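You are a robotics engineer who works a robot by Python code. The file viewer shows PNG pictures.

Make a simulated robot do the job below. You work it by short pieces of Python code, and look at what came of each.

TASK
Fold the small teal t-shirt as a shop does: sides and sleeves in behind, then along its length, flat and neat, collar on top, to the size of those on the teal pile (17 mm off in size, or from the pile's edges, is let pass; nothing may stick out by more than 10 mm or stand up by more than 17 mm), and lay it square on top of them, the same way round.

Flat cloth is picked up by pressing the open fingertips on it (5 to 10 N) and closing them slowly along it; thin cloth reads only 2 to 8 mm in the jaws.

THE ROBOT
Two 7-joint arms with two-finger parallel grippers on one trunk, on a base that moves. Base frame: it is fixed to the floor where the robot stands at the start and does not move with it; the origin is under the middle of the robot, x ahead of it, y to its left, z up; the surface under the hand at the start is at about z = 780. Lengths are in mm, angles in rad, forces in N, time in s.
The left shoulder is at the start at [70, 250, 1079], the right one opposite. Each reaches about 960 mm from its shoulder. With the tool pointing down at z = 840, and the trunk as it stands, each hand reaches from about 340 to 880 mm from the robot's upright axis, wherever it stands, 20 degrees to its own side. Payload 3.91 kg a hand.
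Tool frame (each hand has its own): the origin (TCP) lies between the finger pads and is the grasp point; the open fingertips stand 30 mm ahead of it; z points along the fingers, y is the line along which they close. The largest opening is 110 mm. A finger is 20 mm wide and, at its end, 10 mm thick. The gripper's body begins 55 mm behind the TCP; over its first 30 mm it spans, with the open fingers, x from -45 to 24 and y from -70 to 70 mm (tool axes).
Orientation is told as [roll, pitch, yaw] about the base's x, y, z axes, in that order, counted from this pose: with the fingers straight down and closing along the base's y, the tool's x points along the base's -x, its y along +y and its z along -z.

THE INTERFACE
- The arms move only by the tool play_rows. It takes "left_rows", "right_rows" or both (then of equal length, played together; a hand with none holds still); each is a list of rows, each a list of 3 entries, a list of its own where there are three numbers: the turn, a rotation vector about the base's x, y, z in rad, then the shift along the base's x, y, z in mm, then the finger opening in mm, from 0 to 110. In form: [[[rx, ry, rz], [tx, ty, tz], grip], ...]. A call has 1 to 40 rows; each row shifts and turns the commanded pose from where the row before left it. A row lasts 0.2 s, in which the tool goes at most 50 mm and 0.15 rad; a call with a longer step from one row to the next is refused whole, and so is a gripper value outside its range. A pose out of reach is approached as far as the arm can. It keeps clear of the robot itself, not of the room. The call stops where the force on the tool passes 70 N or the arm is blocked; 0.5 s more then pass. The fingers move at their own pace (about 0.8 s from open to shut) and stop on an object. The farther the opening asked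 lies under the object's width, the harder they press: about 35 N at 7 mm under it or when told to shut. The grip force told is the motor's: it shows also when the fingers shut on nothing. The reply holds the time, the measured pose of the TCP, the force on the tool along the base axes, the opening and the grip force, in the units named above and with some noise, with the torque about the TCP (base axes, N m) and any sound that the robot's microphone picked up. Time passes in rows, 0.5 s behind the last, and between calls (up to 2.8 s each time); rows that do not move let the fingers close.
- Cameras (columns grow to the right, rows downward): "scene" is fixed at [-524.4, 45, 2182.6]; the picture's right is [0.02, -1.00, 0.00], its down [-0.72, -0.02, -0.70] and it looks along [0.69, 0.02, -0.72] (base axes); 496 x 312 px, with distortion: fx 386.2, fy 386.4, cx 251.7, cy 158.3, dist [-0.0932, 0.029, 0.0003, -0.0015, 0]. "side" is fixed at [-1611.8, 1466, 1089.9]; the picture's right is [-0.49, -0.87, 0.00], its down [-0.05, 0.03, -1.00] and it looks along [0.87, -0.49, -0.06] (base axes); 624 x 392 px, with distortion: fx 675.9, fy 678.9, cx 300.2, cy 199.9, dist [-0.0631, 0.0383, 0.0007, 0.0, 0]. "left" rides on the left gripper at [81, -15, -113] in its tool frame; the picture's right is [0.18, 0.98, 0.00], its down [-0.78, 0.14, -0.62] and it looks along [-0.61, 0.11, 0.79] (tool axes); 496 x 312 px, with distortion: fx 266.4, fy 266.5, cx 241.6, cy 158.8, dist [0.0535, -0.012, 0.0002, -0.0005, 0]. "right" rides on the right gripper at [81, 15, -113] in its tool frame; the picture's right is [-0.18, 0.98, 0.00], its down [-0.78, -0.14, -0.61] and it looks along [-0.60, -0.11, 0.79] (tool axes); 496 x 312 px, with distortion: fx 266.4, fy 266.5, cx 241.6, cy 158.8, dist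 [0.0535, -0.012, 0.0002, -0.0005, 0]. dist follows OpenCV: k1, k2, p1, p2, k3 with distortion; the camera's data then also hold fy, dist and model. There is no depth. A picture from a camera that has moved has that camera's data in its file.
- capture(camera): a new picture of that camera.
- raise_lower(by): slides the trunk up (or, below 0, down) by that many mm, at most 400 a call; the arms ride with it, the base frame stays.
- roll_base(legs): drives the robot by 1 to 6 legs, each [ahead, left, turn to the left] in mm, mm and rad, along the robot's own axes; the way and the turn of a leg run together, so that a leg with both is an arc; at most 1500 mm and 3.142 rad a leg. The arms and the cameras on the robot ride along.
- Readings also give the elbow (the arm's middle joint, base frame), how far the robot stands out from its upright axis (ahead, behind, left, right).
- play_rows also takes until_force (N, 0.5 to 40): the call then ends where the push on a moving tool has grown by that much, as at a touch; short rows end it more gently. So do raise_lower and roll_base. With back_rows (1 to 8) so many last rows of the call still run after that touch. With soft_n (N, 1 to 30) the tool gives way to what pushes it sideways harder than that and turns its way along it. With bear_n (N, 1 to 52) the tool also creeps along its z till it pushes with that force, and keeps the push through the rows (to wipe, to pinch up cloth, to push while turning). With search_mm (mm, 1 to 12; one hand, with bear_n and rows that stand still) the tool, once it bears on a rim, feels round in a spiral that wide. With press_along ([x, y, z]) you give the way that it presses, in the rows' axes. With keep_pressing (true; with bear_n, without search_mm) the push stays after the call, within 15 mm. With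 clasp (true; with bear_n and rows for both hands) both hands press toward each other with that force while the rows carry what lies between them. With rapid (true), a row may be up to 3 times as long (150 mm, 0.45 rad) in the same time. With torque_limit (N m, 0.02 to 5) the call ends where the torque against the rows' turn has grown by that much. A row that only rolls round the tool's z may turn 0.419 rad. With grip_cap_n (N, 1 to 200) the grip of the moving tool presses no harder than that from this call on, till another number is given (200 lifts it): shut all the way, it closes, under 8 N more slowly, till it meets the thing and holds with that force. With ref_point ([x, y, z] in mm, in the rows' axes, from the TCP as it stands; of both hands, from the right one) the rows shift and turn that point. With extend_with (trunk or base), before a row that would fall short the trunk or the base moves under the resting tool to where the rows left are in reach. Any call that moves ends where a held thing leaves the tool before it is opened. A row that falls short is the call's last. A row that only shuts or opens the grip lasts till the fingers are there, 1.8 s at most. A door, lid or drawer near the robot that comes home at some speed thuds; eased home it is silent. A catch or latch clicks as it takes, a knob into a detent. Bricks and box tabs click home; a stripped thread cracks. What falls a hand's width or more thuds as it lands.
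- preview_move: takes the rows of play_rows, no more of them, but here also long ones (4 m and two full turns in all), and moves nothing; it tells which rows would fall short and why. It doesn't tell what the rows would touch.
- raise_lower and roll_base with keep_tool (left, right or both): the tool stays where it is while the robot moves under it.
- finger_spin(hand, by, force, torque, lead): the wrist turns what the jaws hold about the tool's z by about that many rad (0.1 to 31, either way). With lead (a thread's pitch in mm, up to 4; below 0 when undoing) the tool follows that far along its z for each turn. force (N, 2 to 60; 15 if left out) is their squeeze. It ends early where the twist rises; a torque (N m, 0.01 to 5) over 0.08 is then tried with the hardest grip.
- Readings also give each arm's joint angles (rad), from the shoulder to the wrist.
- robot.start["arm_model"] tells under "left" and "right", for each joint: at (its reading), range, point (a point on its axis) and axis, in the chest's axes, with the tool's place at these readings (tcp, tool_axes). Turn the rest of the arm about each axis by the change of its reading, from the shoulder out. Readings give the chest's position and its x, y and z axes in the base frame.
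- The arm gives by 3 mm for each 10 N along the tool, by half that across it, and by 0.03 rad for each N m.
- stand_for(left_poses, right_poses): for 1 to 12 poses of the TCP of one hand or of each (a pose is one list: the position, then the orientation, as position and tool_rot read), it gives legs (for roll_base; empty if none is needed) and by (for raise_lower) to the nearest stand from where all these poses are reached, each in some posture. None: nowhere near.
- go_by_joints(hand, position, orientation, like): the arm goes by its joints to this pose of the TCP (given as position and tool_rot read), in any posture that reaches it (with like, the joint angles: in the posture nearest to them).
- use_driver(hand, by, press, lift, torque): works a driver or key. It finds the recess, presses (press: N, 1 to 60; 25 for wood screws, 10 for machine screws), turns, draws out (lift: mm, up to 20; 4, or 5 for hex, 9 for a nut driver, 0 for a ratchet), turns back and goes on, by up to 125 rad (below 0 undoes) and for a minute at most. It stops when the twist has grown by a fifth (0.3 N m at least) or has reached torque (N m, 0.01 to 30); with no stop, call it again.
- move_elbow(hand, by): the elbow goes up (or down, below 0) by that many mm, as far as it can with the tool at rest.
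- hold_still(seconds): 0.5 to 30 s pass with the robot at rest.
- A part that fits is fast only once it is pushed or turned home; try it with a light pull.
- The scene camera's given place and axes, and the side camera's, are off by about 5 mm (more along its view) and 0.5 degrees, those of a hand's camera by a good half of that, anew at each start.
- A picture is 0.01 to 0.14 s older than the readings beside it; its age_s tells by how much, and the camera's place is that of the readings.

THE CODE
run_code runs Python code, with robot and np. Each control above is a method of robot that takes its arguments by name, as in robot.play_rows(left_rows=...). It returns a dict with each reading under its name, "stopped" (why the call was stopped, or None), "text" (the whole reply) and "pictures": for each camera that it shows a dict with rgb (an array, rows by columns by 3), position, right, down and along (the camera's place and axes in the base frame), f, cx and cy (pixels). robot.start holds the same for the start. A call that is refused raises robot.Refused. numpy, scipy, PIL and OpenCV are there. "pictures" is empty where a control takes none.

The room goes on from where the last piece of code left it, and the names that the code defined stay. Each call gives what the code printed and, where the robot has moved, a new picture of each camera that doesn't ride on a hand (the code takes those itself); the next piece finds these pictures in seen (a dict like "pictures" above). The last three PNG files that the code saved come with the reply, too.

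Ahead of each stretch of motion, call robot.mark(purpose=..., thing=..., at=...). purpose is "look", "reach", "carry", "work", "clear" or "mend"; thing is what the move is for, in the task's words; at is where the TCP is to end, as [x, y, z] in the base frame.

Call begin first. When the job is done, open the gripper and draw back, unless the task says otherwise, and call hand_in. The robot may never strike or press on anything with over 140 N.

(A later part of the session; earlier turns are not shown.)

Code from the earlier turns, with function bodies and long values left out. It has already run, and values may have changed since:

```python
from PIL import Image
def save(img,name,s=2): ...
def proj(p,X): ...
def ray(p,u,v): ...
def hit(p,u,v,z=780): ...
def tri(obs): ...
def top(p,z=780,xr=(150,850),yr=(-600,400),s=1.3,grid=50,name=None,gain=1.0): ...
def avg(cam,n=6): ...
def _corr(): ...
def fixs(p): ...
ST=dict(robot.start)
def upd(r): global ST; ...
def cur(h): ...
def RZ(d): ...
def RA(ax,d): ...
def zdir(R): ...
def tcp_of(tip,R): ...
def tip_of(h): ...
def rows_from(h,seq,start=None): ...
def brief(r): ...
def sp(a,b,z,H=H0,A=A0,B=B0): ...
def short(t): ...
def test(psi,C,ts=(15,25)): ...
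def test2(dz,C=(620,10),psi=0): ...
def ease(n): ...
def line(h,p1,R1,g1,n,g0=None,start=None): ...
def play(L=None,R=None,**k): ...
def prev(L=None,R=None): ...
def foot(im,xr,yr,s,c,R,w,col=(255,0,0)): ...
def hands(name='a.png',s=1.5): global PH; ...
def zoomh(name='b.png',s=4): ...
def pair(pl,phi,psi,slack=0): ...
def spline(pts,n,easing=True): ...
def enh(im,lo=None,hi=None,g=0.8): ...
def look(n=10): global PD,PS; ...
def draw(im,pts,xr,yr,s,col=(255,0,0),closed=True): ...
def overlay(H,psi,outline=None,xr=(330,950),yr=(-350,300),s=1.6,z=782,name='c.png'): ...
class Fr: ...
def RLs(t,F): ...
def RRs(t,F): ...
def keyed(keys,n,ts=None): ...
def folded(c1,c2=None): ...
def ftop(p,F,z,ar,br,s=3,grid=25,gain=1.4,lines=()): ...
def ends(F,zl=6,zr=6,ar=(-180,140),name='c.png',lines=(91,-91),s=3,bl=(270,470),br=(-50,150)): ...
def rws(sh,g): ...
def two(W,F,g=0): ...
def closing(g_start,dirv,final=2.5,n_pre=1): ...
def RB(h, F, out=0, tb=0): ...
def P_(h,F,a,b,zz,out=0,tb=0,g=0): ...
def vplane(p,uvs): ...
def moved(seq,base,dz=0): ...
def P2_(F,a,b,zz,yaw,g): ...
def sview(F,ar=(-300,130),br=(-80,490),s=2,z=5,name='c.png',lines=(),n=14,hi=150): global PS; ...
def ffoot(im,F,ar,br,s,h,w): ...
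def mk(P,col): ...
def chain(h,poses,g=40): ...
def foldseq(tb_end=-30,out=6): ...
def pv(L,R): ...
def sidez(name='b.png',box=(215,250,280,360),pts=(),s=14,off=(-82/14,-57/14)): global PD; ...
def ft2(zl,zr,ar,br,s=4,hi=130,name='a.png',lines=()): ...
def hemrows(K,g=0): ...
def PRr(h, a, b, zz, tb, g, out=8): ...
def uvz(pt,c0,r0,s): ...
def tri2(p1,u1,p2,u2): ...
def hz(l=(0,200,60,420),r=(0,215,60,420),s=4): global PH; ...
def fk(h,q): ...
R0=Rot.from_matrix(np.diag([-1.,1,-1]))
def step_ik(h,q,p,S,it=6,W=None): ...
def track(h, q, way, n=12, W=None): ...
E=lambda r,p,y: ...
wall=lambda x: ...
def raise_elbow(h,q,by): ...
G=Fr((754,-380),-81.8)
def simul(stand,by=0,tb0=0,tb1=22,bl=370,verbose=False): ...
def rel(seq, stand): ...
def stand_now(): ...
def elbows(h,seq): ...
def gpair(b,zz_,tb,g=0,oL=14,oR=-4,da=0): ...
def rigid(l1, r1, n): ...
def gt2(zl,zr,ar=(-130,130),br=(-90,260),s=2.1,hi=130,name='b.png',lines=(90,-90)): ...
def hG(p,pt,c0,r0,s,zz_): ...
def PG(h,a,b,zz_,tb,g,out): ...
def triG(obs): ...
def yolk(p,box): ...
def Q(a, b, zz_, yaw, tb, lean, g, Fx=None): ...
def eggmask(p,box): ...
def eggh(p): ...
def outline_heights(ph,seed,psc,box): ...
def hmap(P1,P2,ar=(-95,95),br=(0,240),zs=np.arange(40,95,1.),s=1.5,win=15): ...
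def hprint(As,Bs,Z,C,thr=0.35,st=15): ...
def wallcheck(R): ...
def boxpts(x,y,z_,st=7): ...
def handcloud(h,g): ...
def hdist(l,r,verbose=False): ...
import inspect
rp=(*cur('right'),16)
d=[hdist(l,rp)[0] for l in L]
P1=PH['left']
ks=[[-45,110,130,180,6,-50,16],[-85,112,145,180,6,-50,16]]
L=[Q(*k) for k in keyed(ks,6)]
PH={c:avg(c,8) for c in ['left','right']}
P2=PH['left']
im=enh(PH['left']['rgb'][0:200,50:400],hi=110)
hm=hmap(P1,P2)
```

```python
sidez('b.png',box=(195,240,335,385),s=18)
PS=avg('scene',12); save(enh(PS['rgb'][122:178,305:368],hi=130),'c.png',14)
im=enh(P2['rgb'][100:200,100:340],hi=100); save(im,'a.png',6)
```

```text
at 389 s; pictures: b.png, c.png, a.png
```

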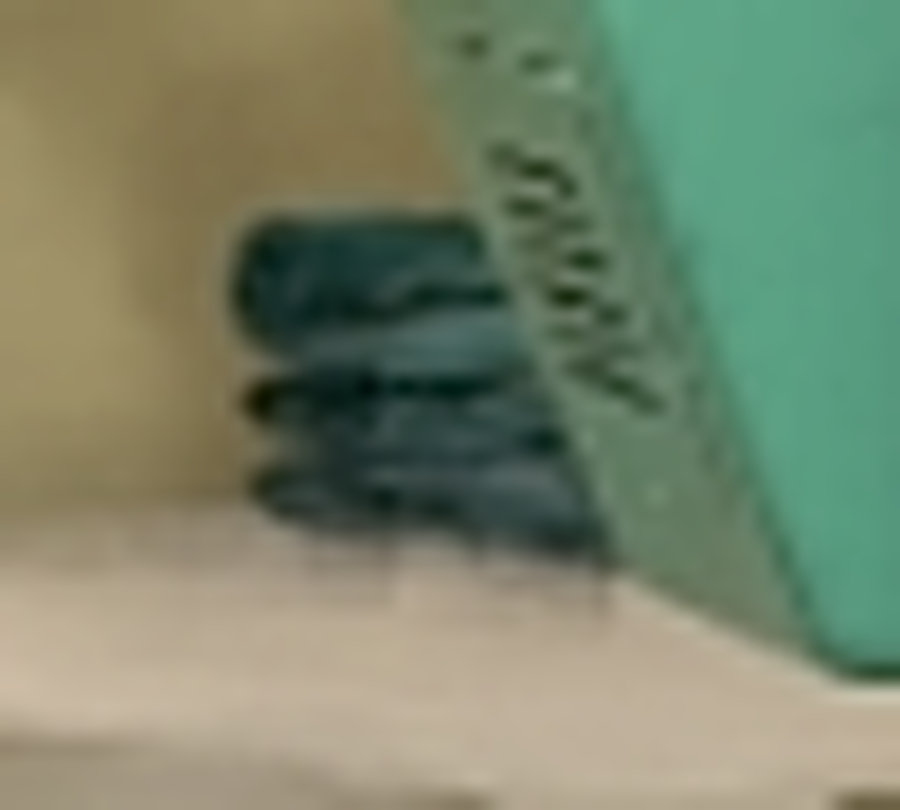

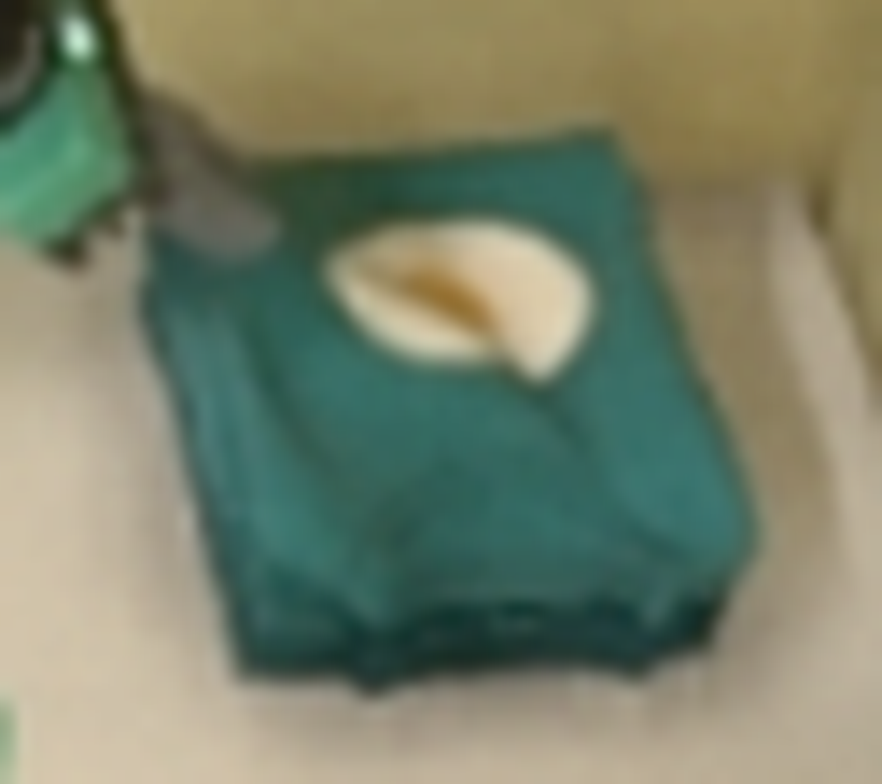

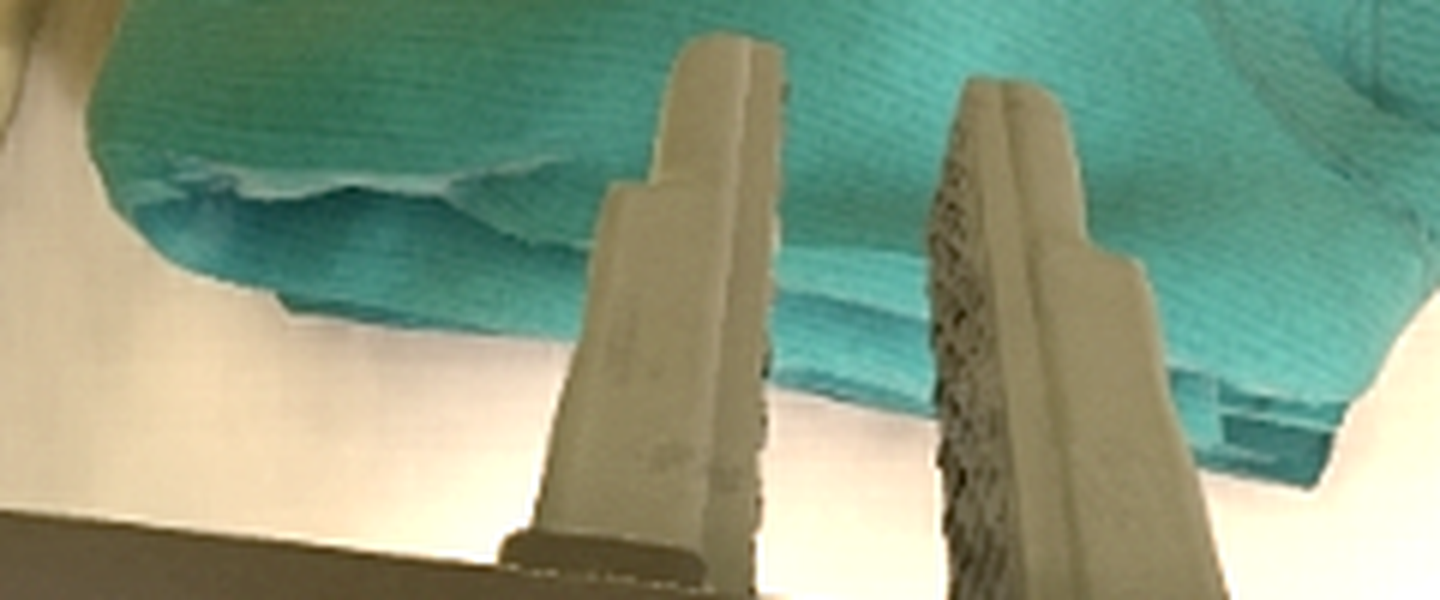

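```python
rp=(*cur('right'),16)
ks=[[-85,112,145,180,6,-50,16],[-66,150,118,180,7,-32,40],[-54,168,90,180,6,-18,50],[-56,169,70,180,4,-15,50],[-59,170,56,180,3,-14,50]]
L=[Q(*k) for k in keyed(ks,14,[0,.35,.62,.82,1])]
d=[hdist(l,rp)[0] for l in L]; print(d); assert min(d)>20
assert prev(L=L)
robot.mark(purpose='work',thing='small teal t-shirt',at=L[-1][0].tolist())
play(L=L)
r=upd(robot.play_rows(left_rows=[rws([0,0,0],50)]*6,bear_n=8)); brief(r); print(G.ab(tip_of('left')))
PH={c:avg(c,4) for c in ['left','right']}
gt2(55,58,ar=(-130,130),br=(-30,270),s=2.6)
```

```text
[130.0, 120.9, 111.6, 103.0, 94.5, 88.7, 91.2, 97.6, 91.0, 87.7, 86.2, 86.0, 86.5, 87.4]
every row is in reach
stopped: None clock 391.9
left [911.1, -290.9, 865.7] [-2.9 14.4 97.2] F [0.5, -0.6, 0.9] w 47.7 gf 0.1
right [905.1, -477.0, 1046.9] [ 29.1   1.7 -80.8] F [0.3, 0.0, 0.5] w 15.5 gf 0.0
stopped: None clock 393.5
left [912.3, -291.9, 861.2] [-2.6 14.3 97.2] F [0.4, 1.5, 6.8] w 50.3 gf 0.0
right [904.8, -476.3, 1047.1] [ 29.1   1.6 -80.8] F [0.2, 0.1, 0.5] w 15.5 gf 0.1
[-57.2 170.5  52.2]
at 397 s; pictures: scene, side, b.png
```

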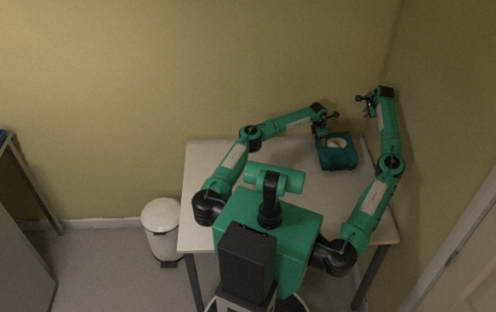

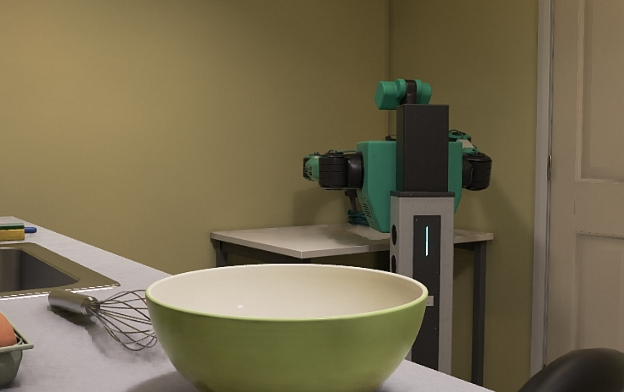

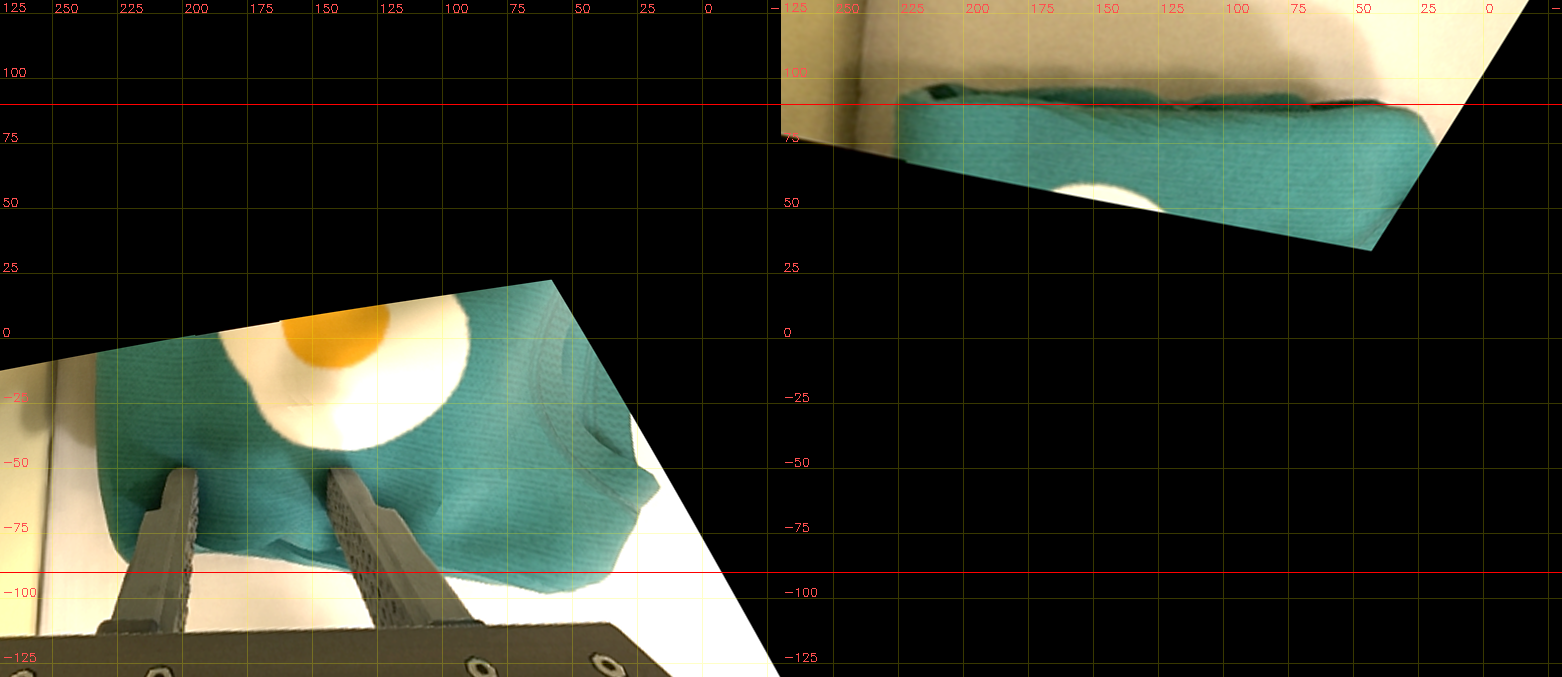

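```python
ks=[[-57.2,170.5,52.2,180,3,-14,50],[-57,170,68,180,3,-14,50],[-50,155,90,180,3,-14,44],[-28,118,90,180,3,-14,32],[-20,107,74,180,2,-13,30],[-20,107,57,180,2,-12,30]]
L=[Q(*k) for k in keyed(ks,13)]
d=[hdist(l,rp)[0] for l in L]; print(d); assert min(d)>20
robot.mark(purpose='work',thing='small teal t-shirt',at=L[-1][0].tolist())
play(L=L)
r=upd(robot.play_rows(left_rows=[rws([0,0,0],30)]*6,bear_n=8)); brief(r); print(G.ab(tip_of('left')))
PH={c:avg(c,4) for c in ['left','right']}
gt2(58,58,ar=(-130,130),br=(-30,270),s=2.6)
sidez('c.png',box=(195,240,335,385),s=18)
```

```text
[85.7, 85.1, 84.5, 83.6, 80.5, 74.1, 55.6, 45.4, 42.2, 43.3, 45.1, 46.0, 45.6]
stopped: None clock 400.6
left [854.8, -340.4, 863.6] [-2.2 12.  98. ] F [0.0, -0.1, 2.4] w 28.5 gf 0.2
right [905.1, -477.1, 1046.8] [ 29.1   1.7 -80.8] F [0.1, 0.0, 0.4] w 15.5 gf 0.1
stopped: None clock 402.1
left [854.4, -340.2, 861.6] [-2.5 12.1 98. ] F [-0.3, 0.4, 7.1] w 28.5 gf 1.2
right [904.8, -476.9, 1047.1] [ 29.1   1.7 -80.8] F [0.2, 0.1, 0.4] w 15.5 gf 0.0
[-18.8 106.3  52.3]
at 402 s; pictures: scene, side, b.png, c.png
```

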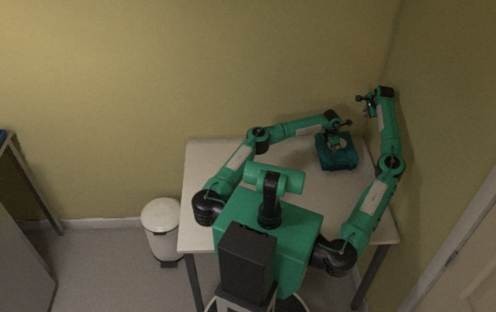

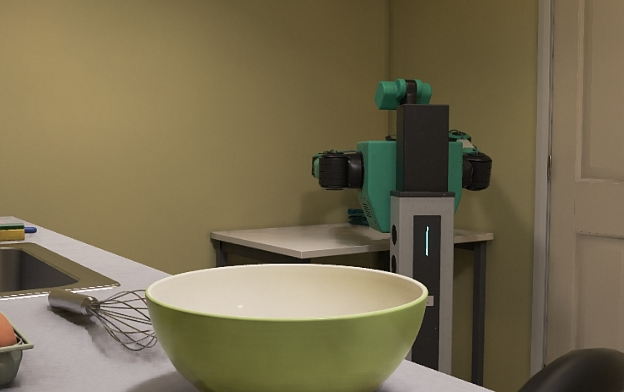

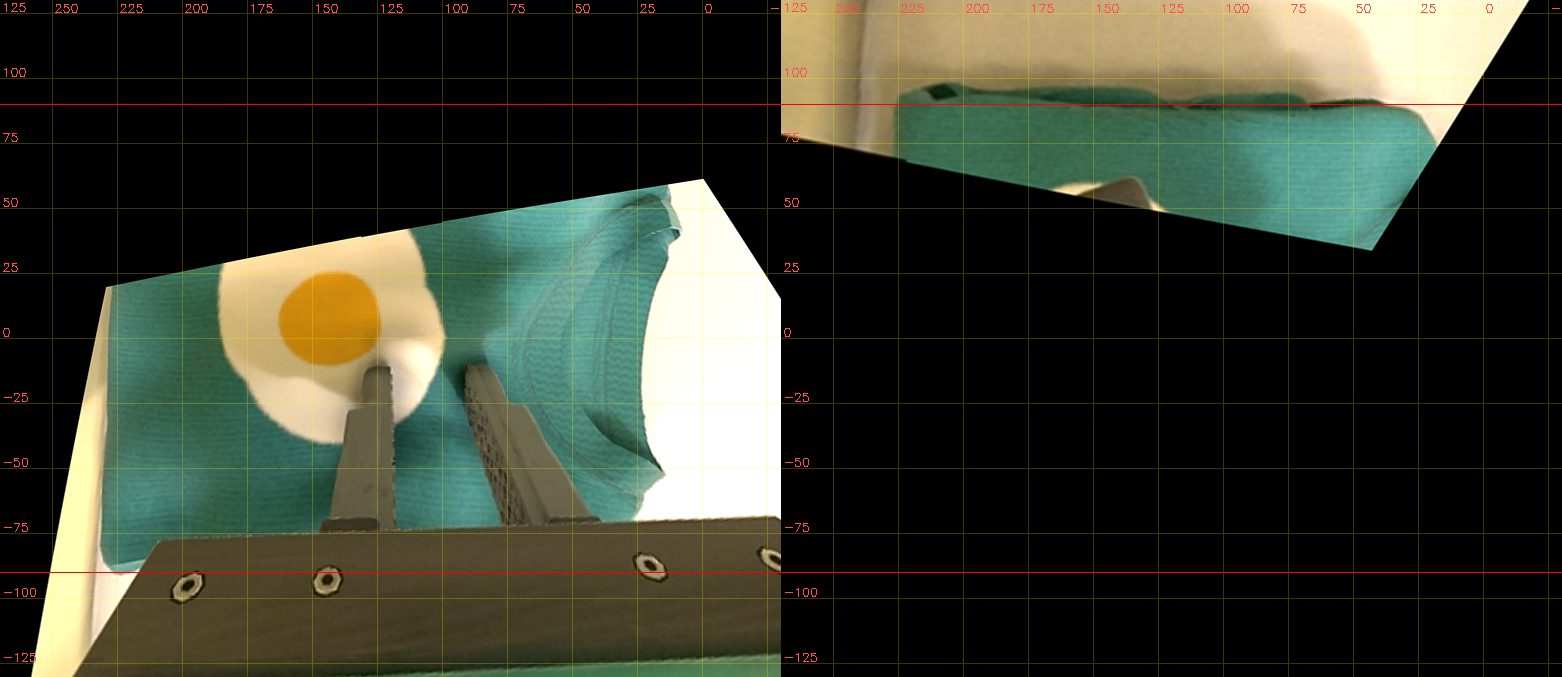

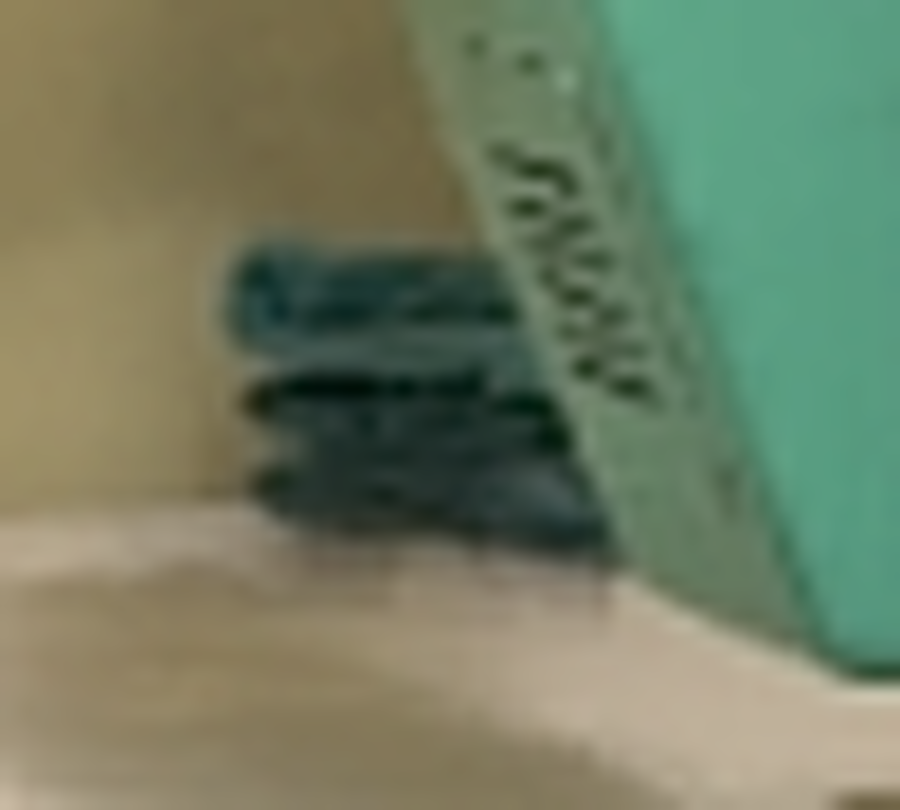

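```python
ks=[[-18.8,106.3,52.3,180,2,-12,30],[-19,106.5,70,180,2,-14,30],[-22,108,100,180,4,-30,22],[-28,110,132,180,6,-48,16]]
L=[Q(*k) for k in keyed(ks,11,[0,.3,.62,1])]
d=[hdist(l,rp)[0] for l in L]; print(d); assert min(d)>20
robot.mark(purpose='clear',thing='small teal t-shirt',at=Q(-95,112,152,180,6,-52,16)[0].tolist())
play(L=L)
P1=avg('left',8)
ks=[[-28,110,132,180,6,-48,16],[-95,112,152,180,6,-52,16]]
play(L=[Q(*k) for k in keyed(ks,7)])
PH={c:avg(c,8) for c in ['left','right']}; P2=PH['left']
print(G.ab(P1['position']),G.ab(P2['position']))
gt2(60,58,ar=(-130,130),br=(-30,270),s=2.6)
save(np.vstack([enh(P1['rgb'][0:220,50:400],hi=110),enh(P2['rgb'][0:200,50:400],hi=110)]),'a.png',3)
hm=hmap(P1,P2); hprint(*hm)
sidez('c.png',box=(195,240,335,385),s=18)
```

```text
[44.8, 45.7, 47.5, 48.9, 65.9, 71.3, 64.2, 66.0, 73.6, 81.3, 87.3]
stopped: None clock 404.8
left [854.3, -315.1, 928.6] [-8.6 47.3 91.7] F [0.8, 0.3, -0.9] w 16.3 gf 0.1
right [905.5, -476.8, 1046.7] [ 29.1   1.7 -80.8] F [0.3, 0.2, 0.4] w 15.5 gf 0.1
stopped: None clock 406.7
left [845.9, -246.6, 950.1] [-10.1  51.6  90.3] F [0.8, 0.0, -0.9] w 16.3 gf 0.0
right [905.5, -476.5, 1046.8] [ 29.1   1.6 -80.8] F [0.3, 0.2, 0.5] w 15.5 gf 0.0
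[-79.3 109.1 284.3] [-158.7  109.8  303.3]
     225 210 195 180 165 150 135 120 105  90  75  60  45  30  15
  75  47   .   .   .   .   .   .   .   .   .   .   .  64  58  59
  60  57   .  69  56  62  63  65  64   .   .  70  68  63  50  63
  45  56  69  40  59  61  64  66  65  63  62  62  62  58  51  55
  30  62  66  49  51  56  56  58  64  64  62  62  60  57  48  45
  15  67  61  58  60  59  57  60  62  43  42  68  61  44  45  42
   0  57  57  59  66  68  68   .   .  64  74   .  59  41  44  41
 -15   .   .   .  68  70  71   .   .  68  74   .  57   .  44  40
 -30   .   .  65  69  68  66   .  66  66   .   .  57  55  55  44
 -45   .  66  65  67  67  65   .   .   .   .   .   .  57  55  60
 -60   .  65  63   .  70   .   .   .   .   .   .   .  61  59  43
 -75   .   .   .   .   .   .   .   .   .   .   .   .   .   .   .
at 407 s; pictures: scene, side, b.png, a.png, c.png
```

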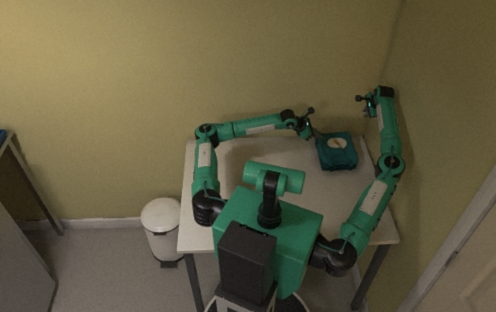

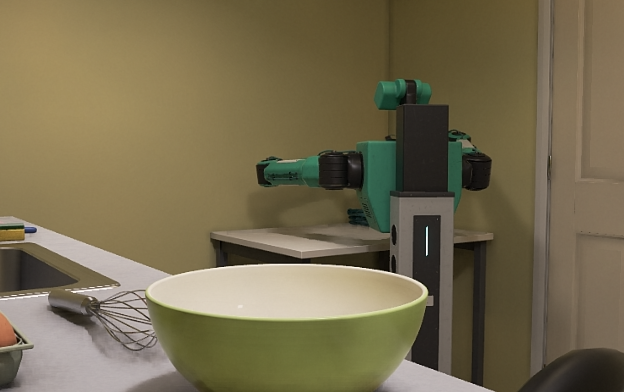

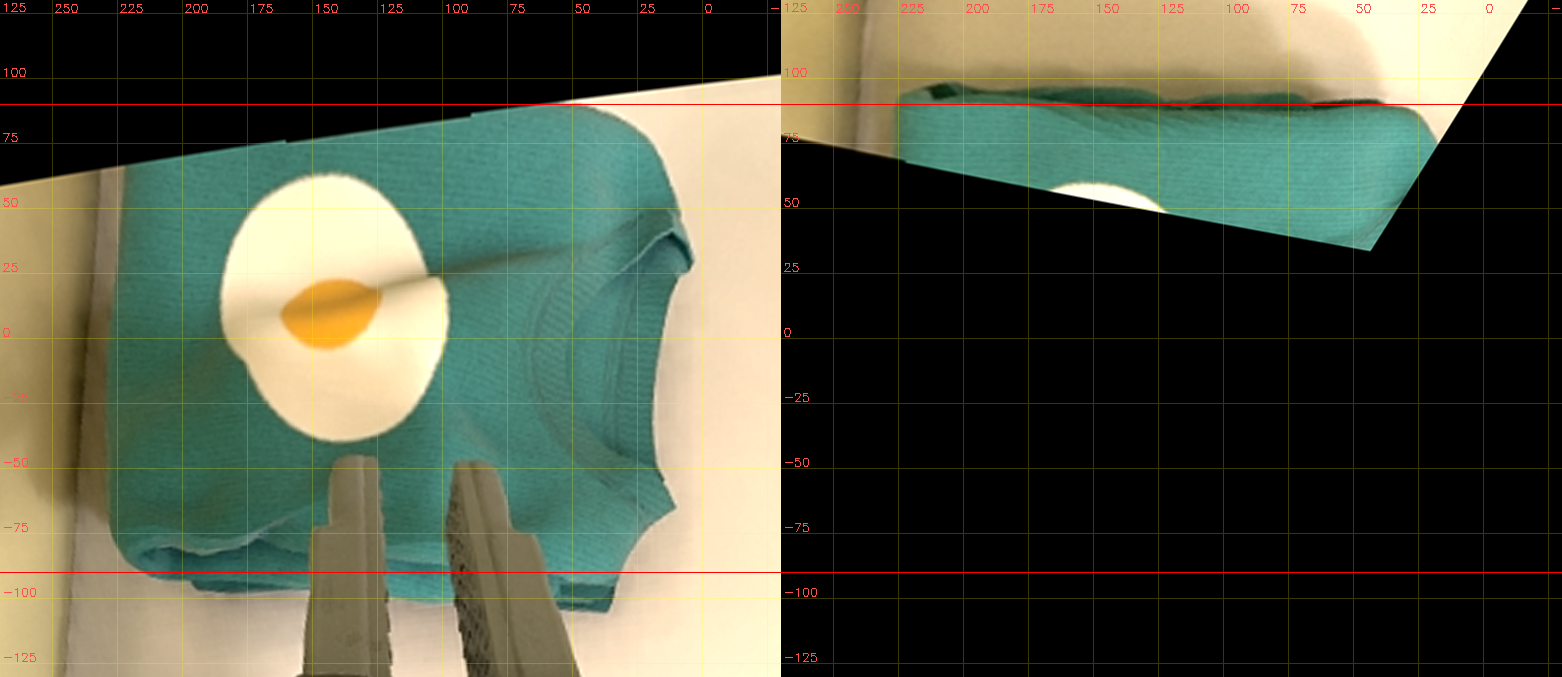

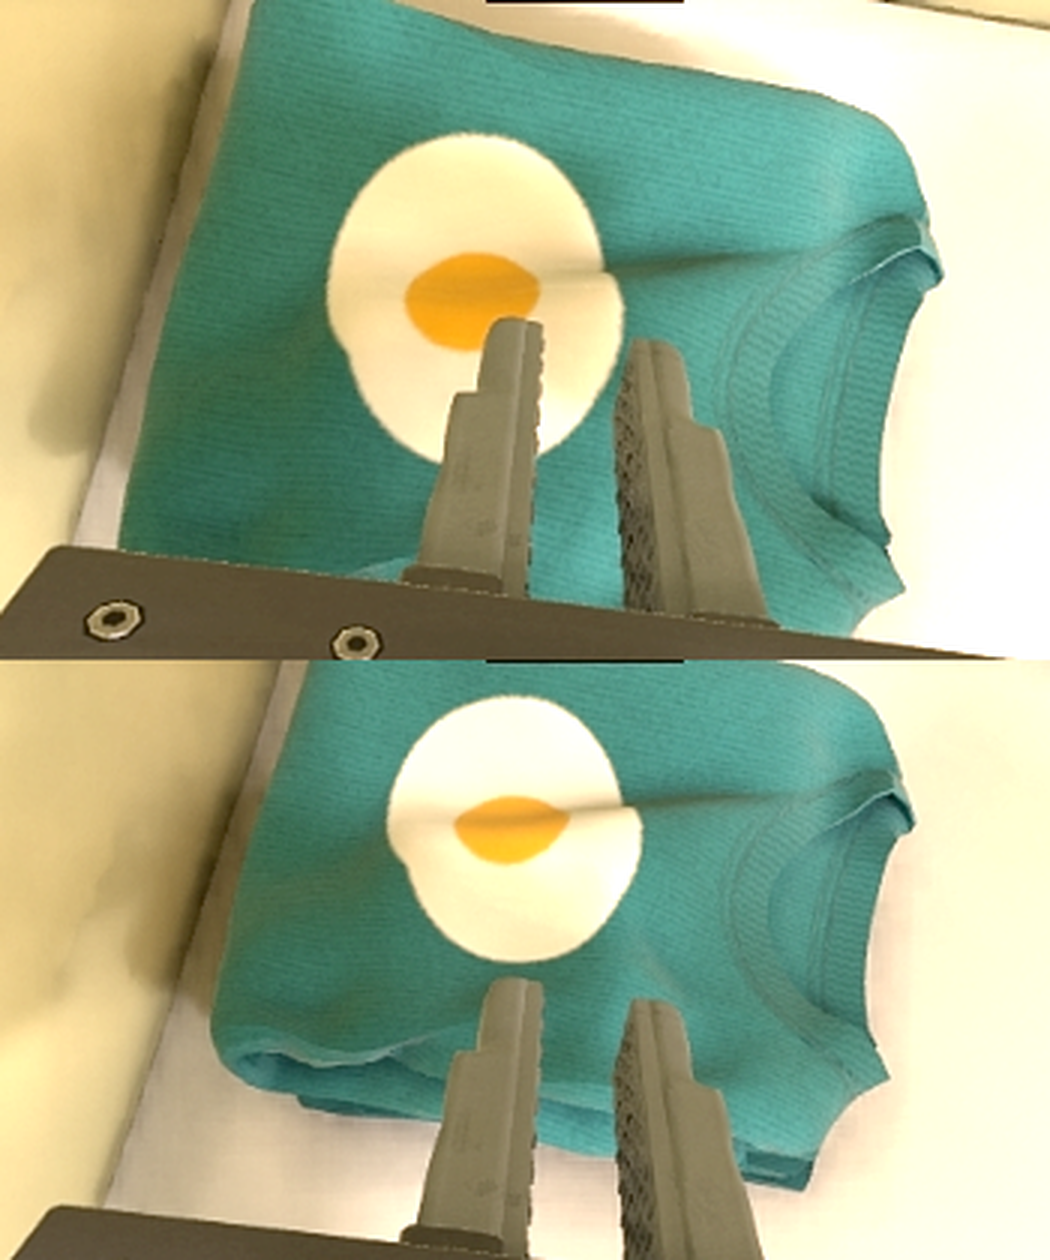

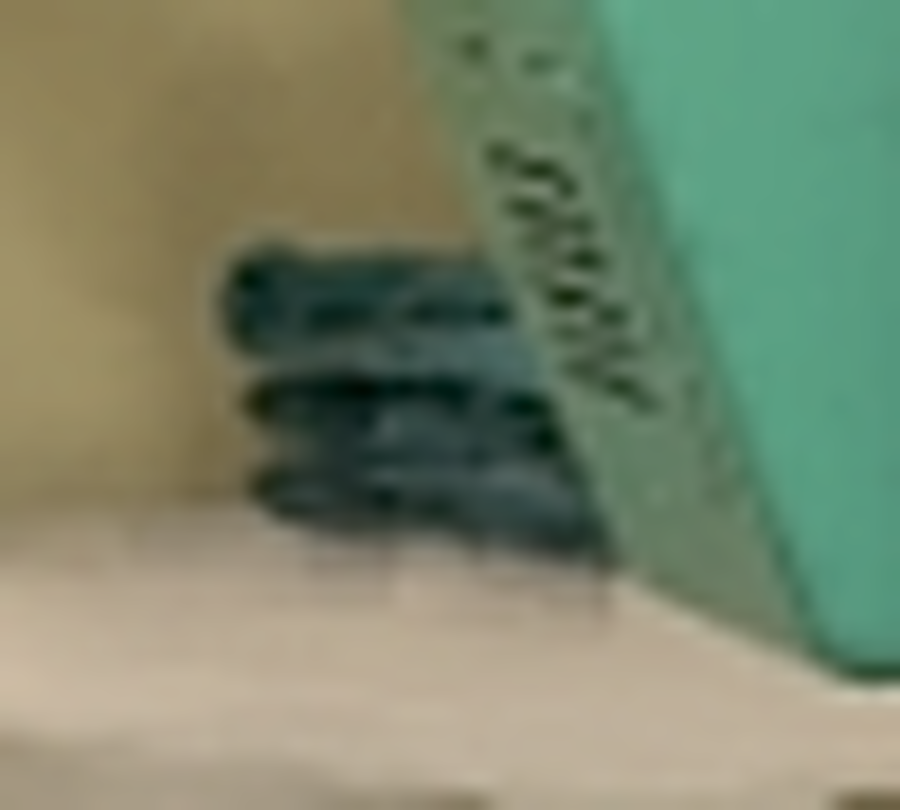

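```python
im=enh(P2['rgb'][105:190,110:345],hi=100); save(im,'a.png',6.5)
PS=avg('scene',16); save(enh(PS['rgb'][122:178,305:368],hi=130),'c.png',14)
q=dict(P2); q['rgb']=enh(P2['rgb'],hi=100)
Image.fromarray(ftop(q,G,45,(-115,-55),(10,250),6,gain=1,lines=(-90,))).save('b.png')
```

```text
at 407 s; pictures: a.png, c.png, b.png
```

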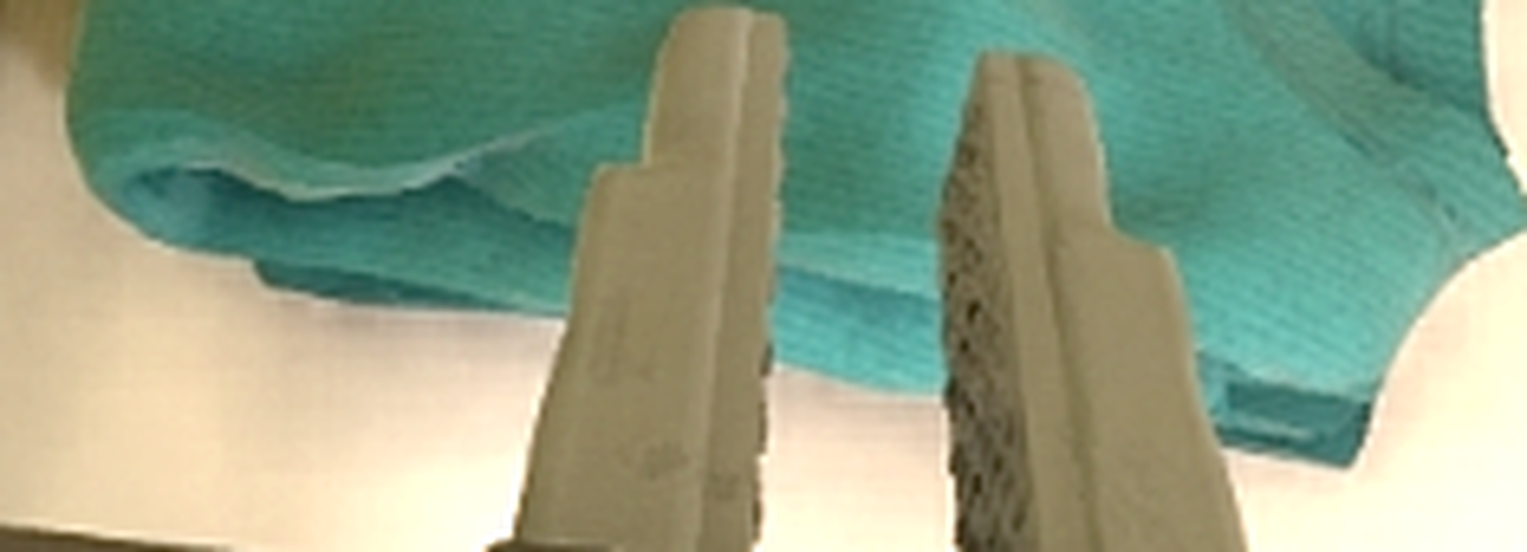

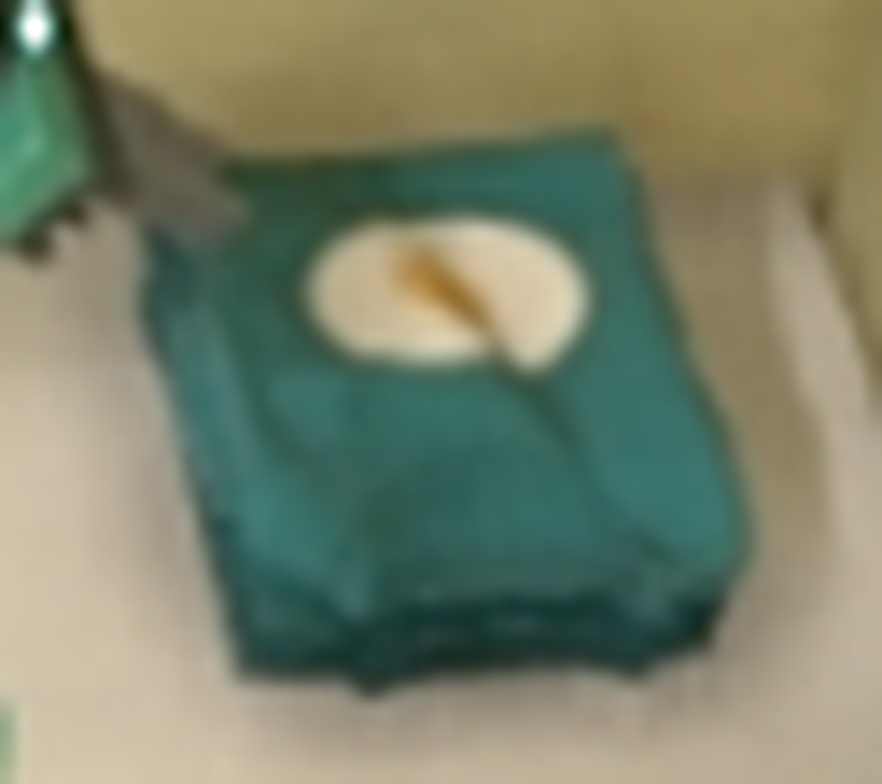

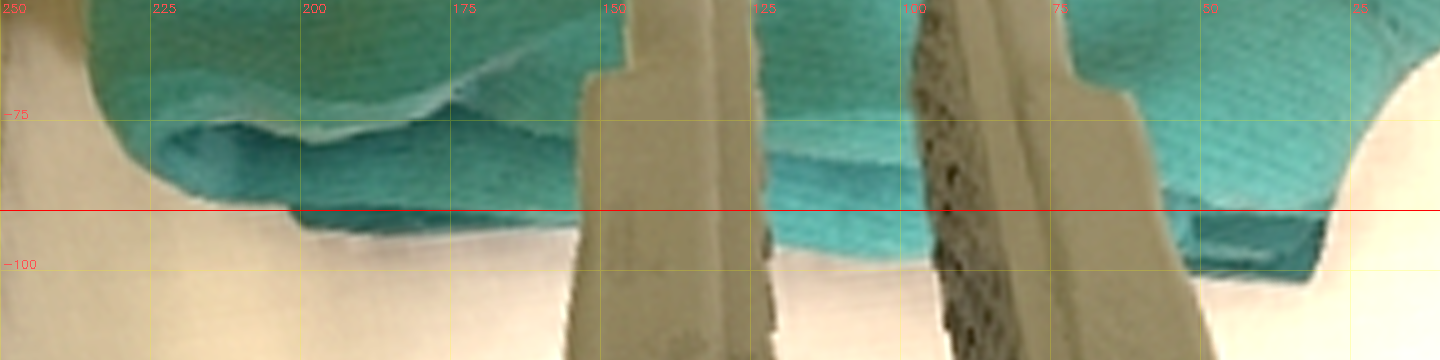

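```python
q=dict(P2); q['rgb']=enh(P2['rgb'],hi=110)
q1=dict(P1); q1['rgb']=enh(P1['rgb'],hi=110)
Image.fromarray(np.hstack([ftop(q,G,56,(-110,-20),(-10,90),6,gain=1,lines=(-90,)),ftop(q1,G,56,(-110,-20),(-10,90),6,gain=1,lines=(-90,))])).save('b.png')
keysR=[[116,150,240,360,29,2,16],[70,100,190,360,18,8,22],[-10,45,135,360,8,15,30],[-66,23,92,360,4,18,34],[-75,21,72,360,4,18,34]]
keysL=[[-95,112,152,180,6,-52,16],[-125,108,130,186,6,-42,30],[-150,104,105,192,6,-34,44],[-152,103,100,192,6,-34,46]]
n=20
R1=[Q(*k) for k in keyed(keysR,n,[0,.25,.55,.85,1])]; L1=[Q(*k) for k in keyed(keysL,n,[0,.3,.7,1])]
print([hdist(l,r)[0] for l,r in zip(L1,R1)]); wallcheck(R1); prev(L=L1,R=R1)
for rp in ([-75,21,47,360,4,18,34],[-42,45,93,360,10,52,0],[-36,45,95,360,10,50,0]):
    print(rp); wallcheck(R1+[Q(*k) for k in keyed([keysR[-1],rp],8)])
    print([hdist(Q(*lp),Q(*rp)) for lp in ([-152,103,100,192,6,-34,46],[-116,101,36,195,4,-4,46],[-78,101,50,195,4,-6,46],[-78,101,50,195,4,-14,46],[-78,101,50,180,4,-10,46])])
```

```text
[149.6, 146.4, 142.5, 137.9, 132.3, 125.3, 116.3, 105.0, 93.5, 83.5, 75.7, 69.4, 64.1, 60.0, 57.5, 56.1, 55.1, 54.5, 54.5, 53.6]
elbow clear 0 cam clear 147 wrist clear 24 err 0.0
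every row is in reach
[-75, 21, 47, 360, 4, 18, 34]
elbow clear 0 cam clear 147 wrist clear 24 err 0.0
[(43.9, 'body', 'cam'), (1.0, 'wrist', 'cam'), (0.5, 'back', 'cam'), (0.9, 'wrist', 'bracket'), (1.3, 'wrist', 'cam')]
[-42, 45, 93, 360, 10, 52, 0]
elbow clear -5 cam clear 147 wrist clear 13 err 0.0
[(87.9, 'fingers', 'fingers'), (36.0, 'cam', 'body'), (14.9, 'fingers', 'fingers'), (21.7, 'fingers', 'fingers'), (23.3, 'cam', 'body')]
[-36, 45, 95, 360, 10, 50, 0]
elbow clear -6 cam clear 147 wrist clear 12 err 0.0
[(93.5, 'fingers', 'fingers'), (37.5, 'cam', 'body'), (18.3, 'cam', 'body'), (27.6, 'fingers', 'fingers'), (22.7, 'cam', 'body')]
at 407 s; pictures: scene, side, b.png
```

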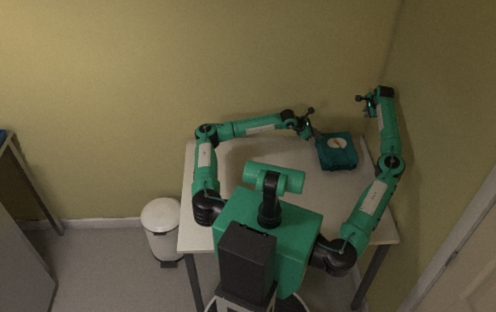

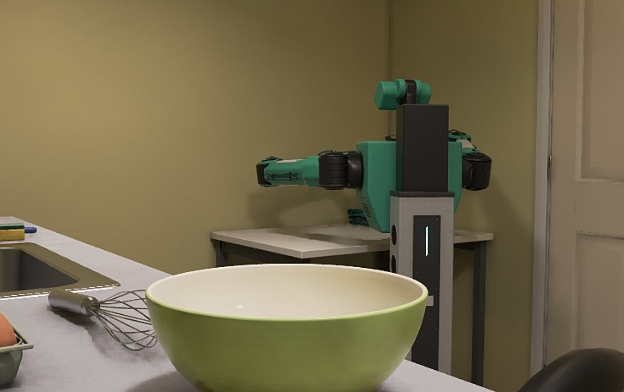

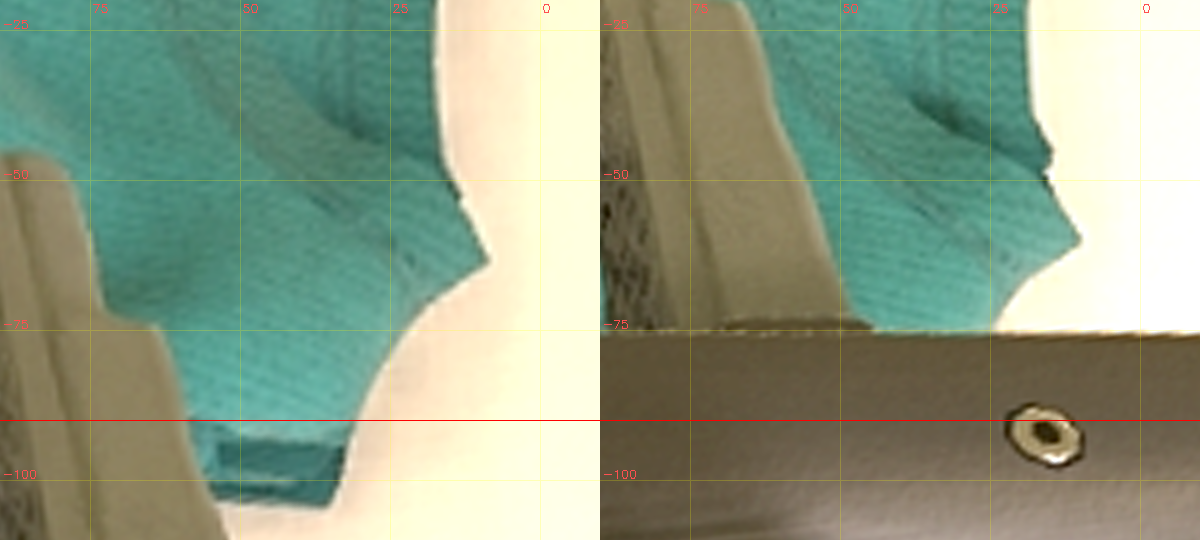

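```python
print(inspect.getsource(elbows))
print({k:ST[k] for k in ST if 'elbow' in k or 'joint' in k or 'chest' in k})
o=elbows('right',R1)
for x in o[::2]: print(x[1],np.round(x[2]),int(x[2][1]-88-wall(x[2][0])))
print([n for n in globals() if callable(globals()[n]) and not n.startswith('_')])
```

```text
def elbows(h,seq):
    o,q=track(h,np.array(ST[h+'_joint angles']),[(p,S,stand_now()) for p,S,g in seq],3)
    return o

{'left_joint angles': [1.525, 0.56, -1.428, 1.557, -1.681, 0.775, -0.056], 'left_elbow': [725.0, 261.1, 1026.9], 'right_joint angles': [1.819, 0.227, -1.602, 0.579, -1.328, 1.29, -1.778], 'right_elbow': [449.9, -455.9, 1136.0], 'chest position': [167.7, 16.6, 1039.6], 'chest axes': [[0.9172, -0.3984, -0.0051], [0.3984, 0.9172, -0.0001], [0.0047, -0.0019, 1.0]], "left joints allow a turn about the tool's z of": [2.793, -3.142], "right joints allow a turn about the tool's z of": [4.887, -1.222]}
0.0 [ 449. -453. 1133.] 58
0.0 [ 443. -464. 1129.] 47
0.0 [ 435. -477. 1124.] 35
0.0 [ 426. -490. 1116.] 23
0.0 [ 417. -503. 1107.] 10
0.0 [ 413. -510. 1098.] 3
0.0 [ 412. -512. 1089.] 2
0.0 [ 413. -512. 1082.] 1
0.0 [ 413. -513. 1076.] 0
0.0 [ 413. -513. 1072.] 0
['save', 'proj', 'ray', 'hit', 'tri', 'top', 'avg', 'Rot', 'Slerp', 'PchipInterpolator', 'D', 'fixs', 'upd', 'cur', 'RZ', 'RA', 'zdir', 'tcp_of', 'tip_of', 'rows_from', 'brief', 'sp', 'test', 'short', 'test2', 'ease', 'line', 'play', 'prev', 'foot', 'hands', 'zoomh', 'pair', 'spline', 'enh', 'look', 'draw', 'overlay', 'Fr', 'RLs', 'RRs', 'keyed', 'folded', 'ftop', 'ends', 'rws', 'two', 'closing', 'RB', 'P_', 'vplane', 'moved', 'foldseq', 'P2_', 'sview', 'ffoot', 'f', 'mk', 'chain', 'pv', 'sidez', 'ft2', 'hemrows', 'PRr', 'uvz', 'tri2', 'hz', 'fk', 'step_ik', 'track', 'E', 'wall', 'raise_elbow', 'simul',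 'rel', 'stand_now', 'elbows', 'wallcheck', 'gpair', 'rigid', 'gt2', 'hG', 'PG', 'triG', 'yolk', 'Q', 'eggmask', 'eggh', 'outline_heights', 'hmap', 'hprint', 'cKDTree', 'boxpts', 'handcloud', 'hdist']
at 407 s; pictures: none, as the robot has not moved
```

```python
q0=np.array(ST['right_joint angles'])
seq=R1+[Q(*k) for k in keyed([keysR[-1],[-75,36,47,360,4,18,0]],3)]+[Q(*k) for k in keyed([[-75,36,47,360,4,18,0],[-38,43,94,360,10,51,0]],8)]
for by in (0,15,30,45):
    q,got=raise_elbow('right',q0,by)
    o,qq=track('right',q,[(p,S,stand_now()) for p,S,g in seq],3)
    print(by,round(got),q.round(2),'min clear',min(int(x[2][1]-88-wall(x[2][0])) for x in o),'err',max(x[1] for x in o),o[22][0],o[22][2],o[-1][0],o[-1][2])
# raise at the pose over the shoulder instead
o,qq=track('right',q0,[(p,S,stand_now()) for p,S,g in R1[:7]],3); print(o[-1])
for by in (20,40,60):
    q,got=raise_elbow('right',qq,by)
    o,_=track('right',q,[(p,S,stand_now()) for p,S,g in seq[7:]],3)
    print(by,round(got),q.round(2),'min clear',min(int(x[2][1]-88-wall(x[2][0])) for x in o),'err',max(x[1] for x in o),o[-1][0],o[-1][2])
```

```text
0 0 [ 1.82  0.23 -1.6   0.58 -1.33  1.29 -1.78] min clear -1 err 0.0 [ 1.62  0.36 -1.67  1.2  -1.21  1.37 -1.34] [ 425. -502. 1057.] [ 1.46  0.39 -1.4   0.86 -0.83  1.55 -1.73] [ 417. -509. 1003.]
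15 15 [ 1.87  0.22 -1.78  0.58 -1.15  1.24 -1.8 ] min clear -1 err 0.0 [ 1.72  0.34 -1.85  1.2  -1.06  1.27 -1.38] [ 427. -496. 1092.] [ 1.53  0.39 -1.58  0.86 -0.68  1.5  -1.79] [ 418. -511. 1026.]
30 30 [ 1.92  0.21 -1.97  0.58 -0.97  1.19 -1.82] min clear 1 err 0.0 [ 1.81  0.31 -2.03  1.2  -0.89  1.19 -1.45] [ 429. -483. 1126.] [ 1.6   0.38 -1.75  0.86 -0.53  1.46 -1.84] [ 419. -509. 1049.]
45 45 [ 1.96  0.18 -2.16  0.58 -0.77  1.15 -1.86] min clear 8 err 0.0 [ 1.9   0.25 -2.22  1.2  -0.7   1.11 -1.53] [ 433. -464. 1158.] [ 1.67  0.37 -1.93  0.86 -0.37  1.43 -1.91] [ 422. -504. 1073.]
(array([ 1.77,  0.33, -1.62,  0.86, -1.26,  1.44, -1.61]), np.float64(0.0), array([ 426., -490., 1116.]))
20 21 [ 1.83  0.32 -1.78  0.86 -1.12  1.38 -1.64] min clear -1 err 0.0 [ 1.52  0.39 -1.55  0.86 -0.7   1.51 -1.78] [ 417. -510. 1023.]
40 40 [ 1.89  0.31 -1.93  0.86 -0.99  1.32 -1.67] min clear 0 err 0.0 [ 1.58  0.39 -1.69  0.86 -0.58  1.47 -1.82] [ 418. -510. 1042.]
60 61 [ 1.95  0.28 -2.1   0.86 -0.83  1.27 -1.71] min clear 5 err 0.0 [ 1.64  0.38 -1.85  0.86 -0.44  1.44 -1.88] [ 421. -507. 1062.]
at 407 s; pictures: none, as the robot has not moved
```

```python
lps=([-116,101,36,195,4,-4,46],[-95,101,48,195,4,-6,46],[-78,101,44,195,4,-8,46],[-78,101,70,195,4,-8,46])
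for by in (45,55):
  q,got=raise_elbow('right',q0,by)
  o1,q1_=track('right',q,[(p,S,stand_now()) for p,S,g in seq[:23]],3)
  print('by',got,q.round(2),'approach clear',min(int(x[2][1]-88-wall(x[2][0])) for x in o1),o1[-1][0])
  for tb,le in ((10,51),(25,40),(35,35),(40,25),(45,30),(30,45)):
    rp=[-40,43,94,360,tb,le,0]
    o,qq=track('right',q1_,[(p,S,stand_now()) for p,S,g in [Q(*k) for k in keyed([[-75,36,47,360,4,18,0],rp],8)]],3)
    print('  ',tb,le,'clear',min(int(x[2][1]-88-wall(x[2][0])) for x in o),'err',max(x[1] for x in o),o[-1][0],o[-1][2],[hdist(Q(*lp),Q(*rp)) for lp in lps[1:]])
```

```text
by 45.31072568483391 [ 1.96  0.18 -2.16  0.58 -0.77  1.15 -1.86] approach clear 39 [ 1.9   0.25 -2.22  1.2  -0.7   1.11 -1.53]
   10 51 clear 8 err 0.0 [ 1.67  0.37 -1.93  0.87 -0.37  1.42 -1.91] [ 422. -504. 1073.] [(29.1, 'cam', 'body'), (19.7, 'fingers', 'fingers'), (16.7, 'fingers', 'fingers')]
   25 40 clear -26 err 0.0 [ 1.75  0.51 -1.94  1.2  -0.52  1.05 -1.95] [ 377. -543. 1097.] [(31.1, 'body', 'fingers'), (18.7, 'body', 'fingers'), (16.8, 'fingers', 'fingers')]
   35 35 clear -44 err 0.0 [ 1.76  0.59 -1.94  1.36 -0.62  0.81 -1.98] [ 351. -563. 1098.] [(28.5, 'body', 'fingers'), (15.7, 'body', 'fingers'), (17.7, 'fingers', 'fingers')]
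   40 25 clear -44 err 0.0 [ 1.87  0.61 -2.06  1.52 -0.8   0.57 -1.8 ] [ 338. -564. 1130.] [(24.7, 'body', 'fingers'), (11.3, 'body', 'fingers'), (17.0, 'fingers', 'fingers')]
   45 30 clear -58 err 0.0 [ 1.76  0.66 -1.94  1.51 -0.73  0.57 -1.98] [ 328. -578. 1095.] [(26.3, 'body', 'fingers'), (13.0, 'body', 'fingers'), (18.8, 'fingers', 'fingers')]
   30 45 clear -35 err 0.0 [ 1.68  0.54 -1.87  1.18 -0.48  1.05 -2.07] [ 371. -552. 1074.] [(31.0, 'body', 'fingers'), (19.3, 'body', 'fingers'), (18.4, 'fingers', 'fingers')]
by 55.332617020151034 [ 2.    0.16 -2.31  0.58 -0.62  1.12 -1.9 ] approach clear 56 [ 1.96  0.2  -2.35  1.2  -0.55  1.06 -1.61]
   10 51 clear 15 err 0.0 [ 1.72  0.35 -2.07  0.87 -0.25  1.41 -1.96] [ 425. -498. 1090.] [(29.1, 'cam', 'body'), (19.7, 'fingers', 'fingers'), (16.7, 'fingers', 'fingers')]
   25 40 clear -18 err 0.0 [ 1.81  0.48 -2.07  1.2  -0.39  1.01 -2.03] [ 381. -535. 1119.] [(31.1, 'body', 'fingers'), (18.7, 'body', 'fingers'), (16.8, 'fingers', 'fingers')]
   35 35 clear -36 err 0.0 [ 1.83  0.57 -2.06  1.36 -0.48  0.78 -2.06] [ 355. -555. 1121.] [(28.5, 'body', 'fingers'), (15.7, 'body', 'fingers'), (17.7, 'fingers', 'fingers')]
   40 25 clear -35 err 0.0 [ 1.94  0.57 -2.18  1.52 -0.63  0.52 -1.91] [ 343. -554. 1154.] [(24.7, 'body', 'fingers'), (11.3, 'body', 'fingers'), (17.0, 'fingers', 'fingers')]
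   45 30 clear -52 err 0.0 [ 1.83  0.64 -2.05  1.51 -0.58  0.53 -2.07] [ 332. -572. 1117.] [(26.3, 'body', 'fingers'), (13.0, 'body', 'fingers'), (18.8, 'fingers', 'fingers')]
   30 45 clear -29 err 0.0 [ 1.75  0.52 -2.    1.18 -0.35  1.02 -2.14] [ 375. -546. 1095.] [(31.0, 'body', 'fingers'), (19.3, 'body', 'fingers'), (18.4, 'fingers', 'fingers')]
at 407 s; pictures: none, as the robot has not moved
```

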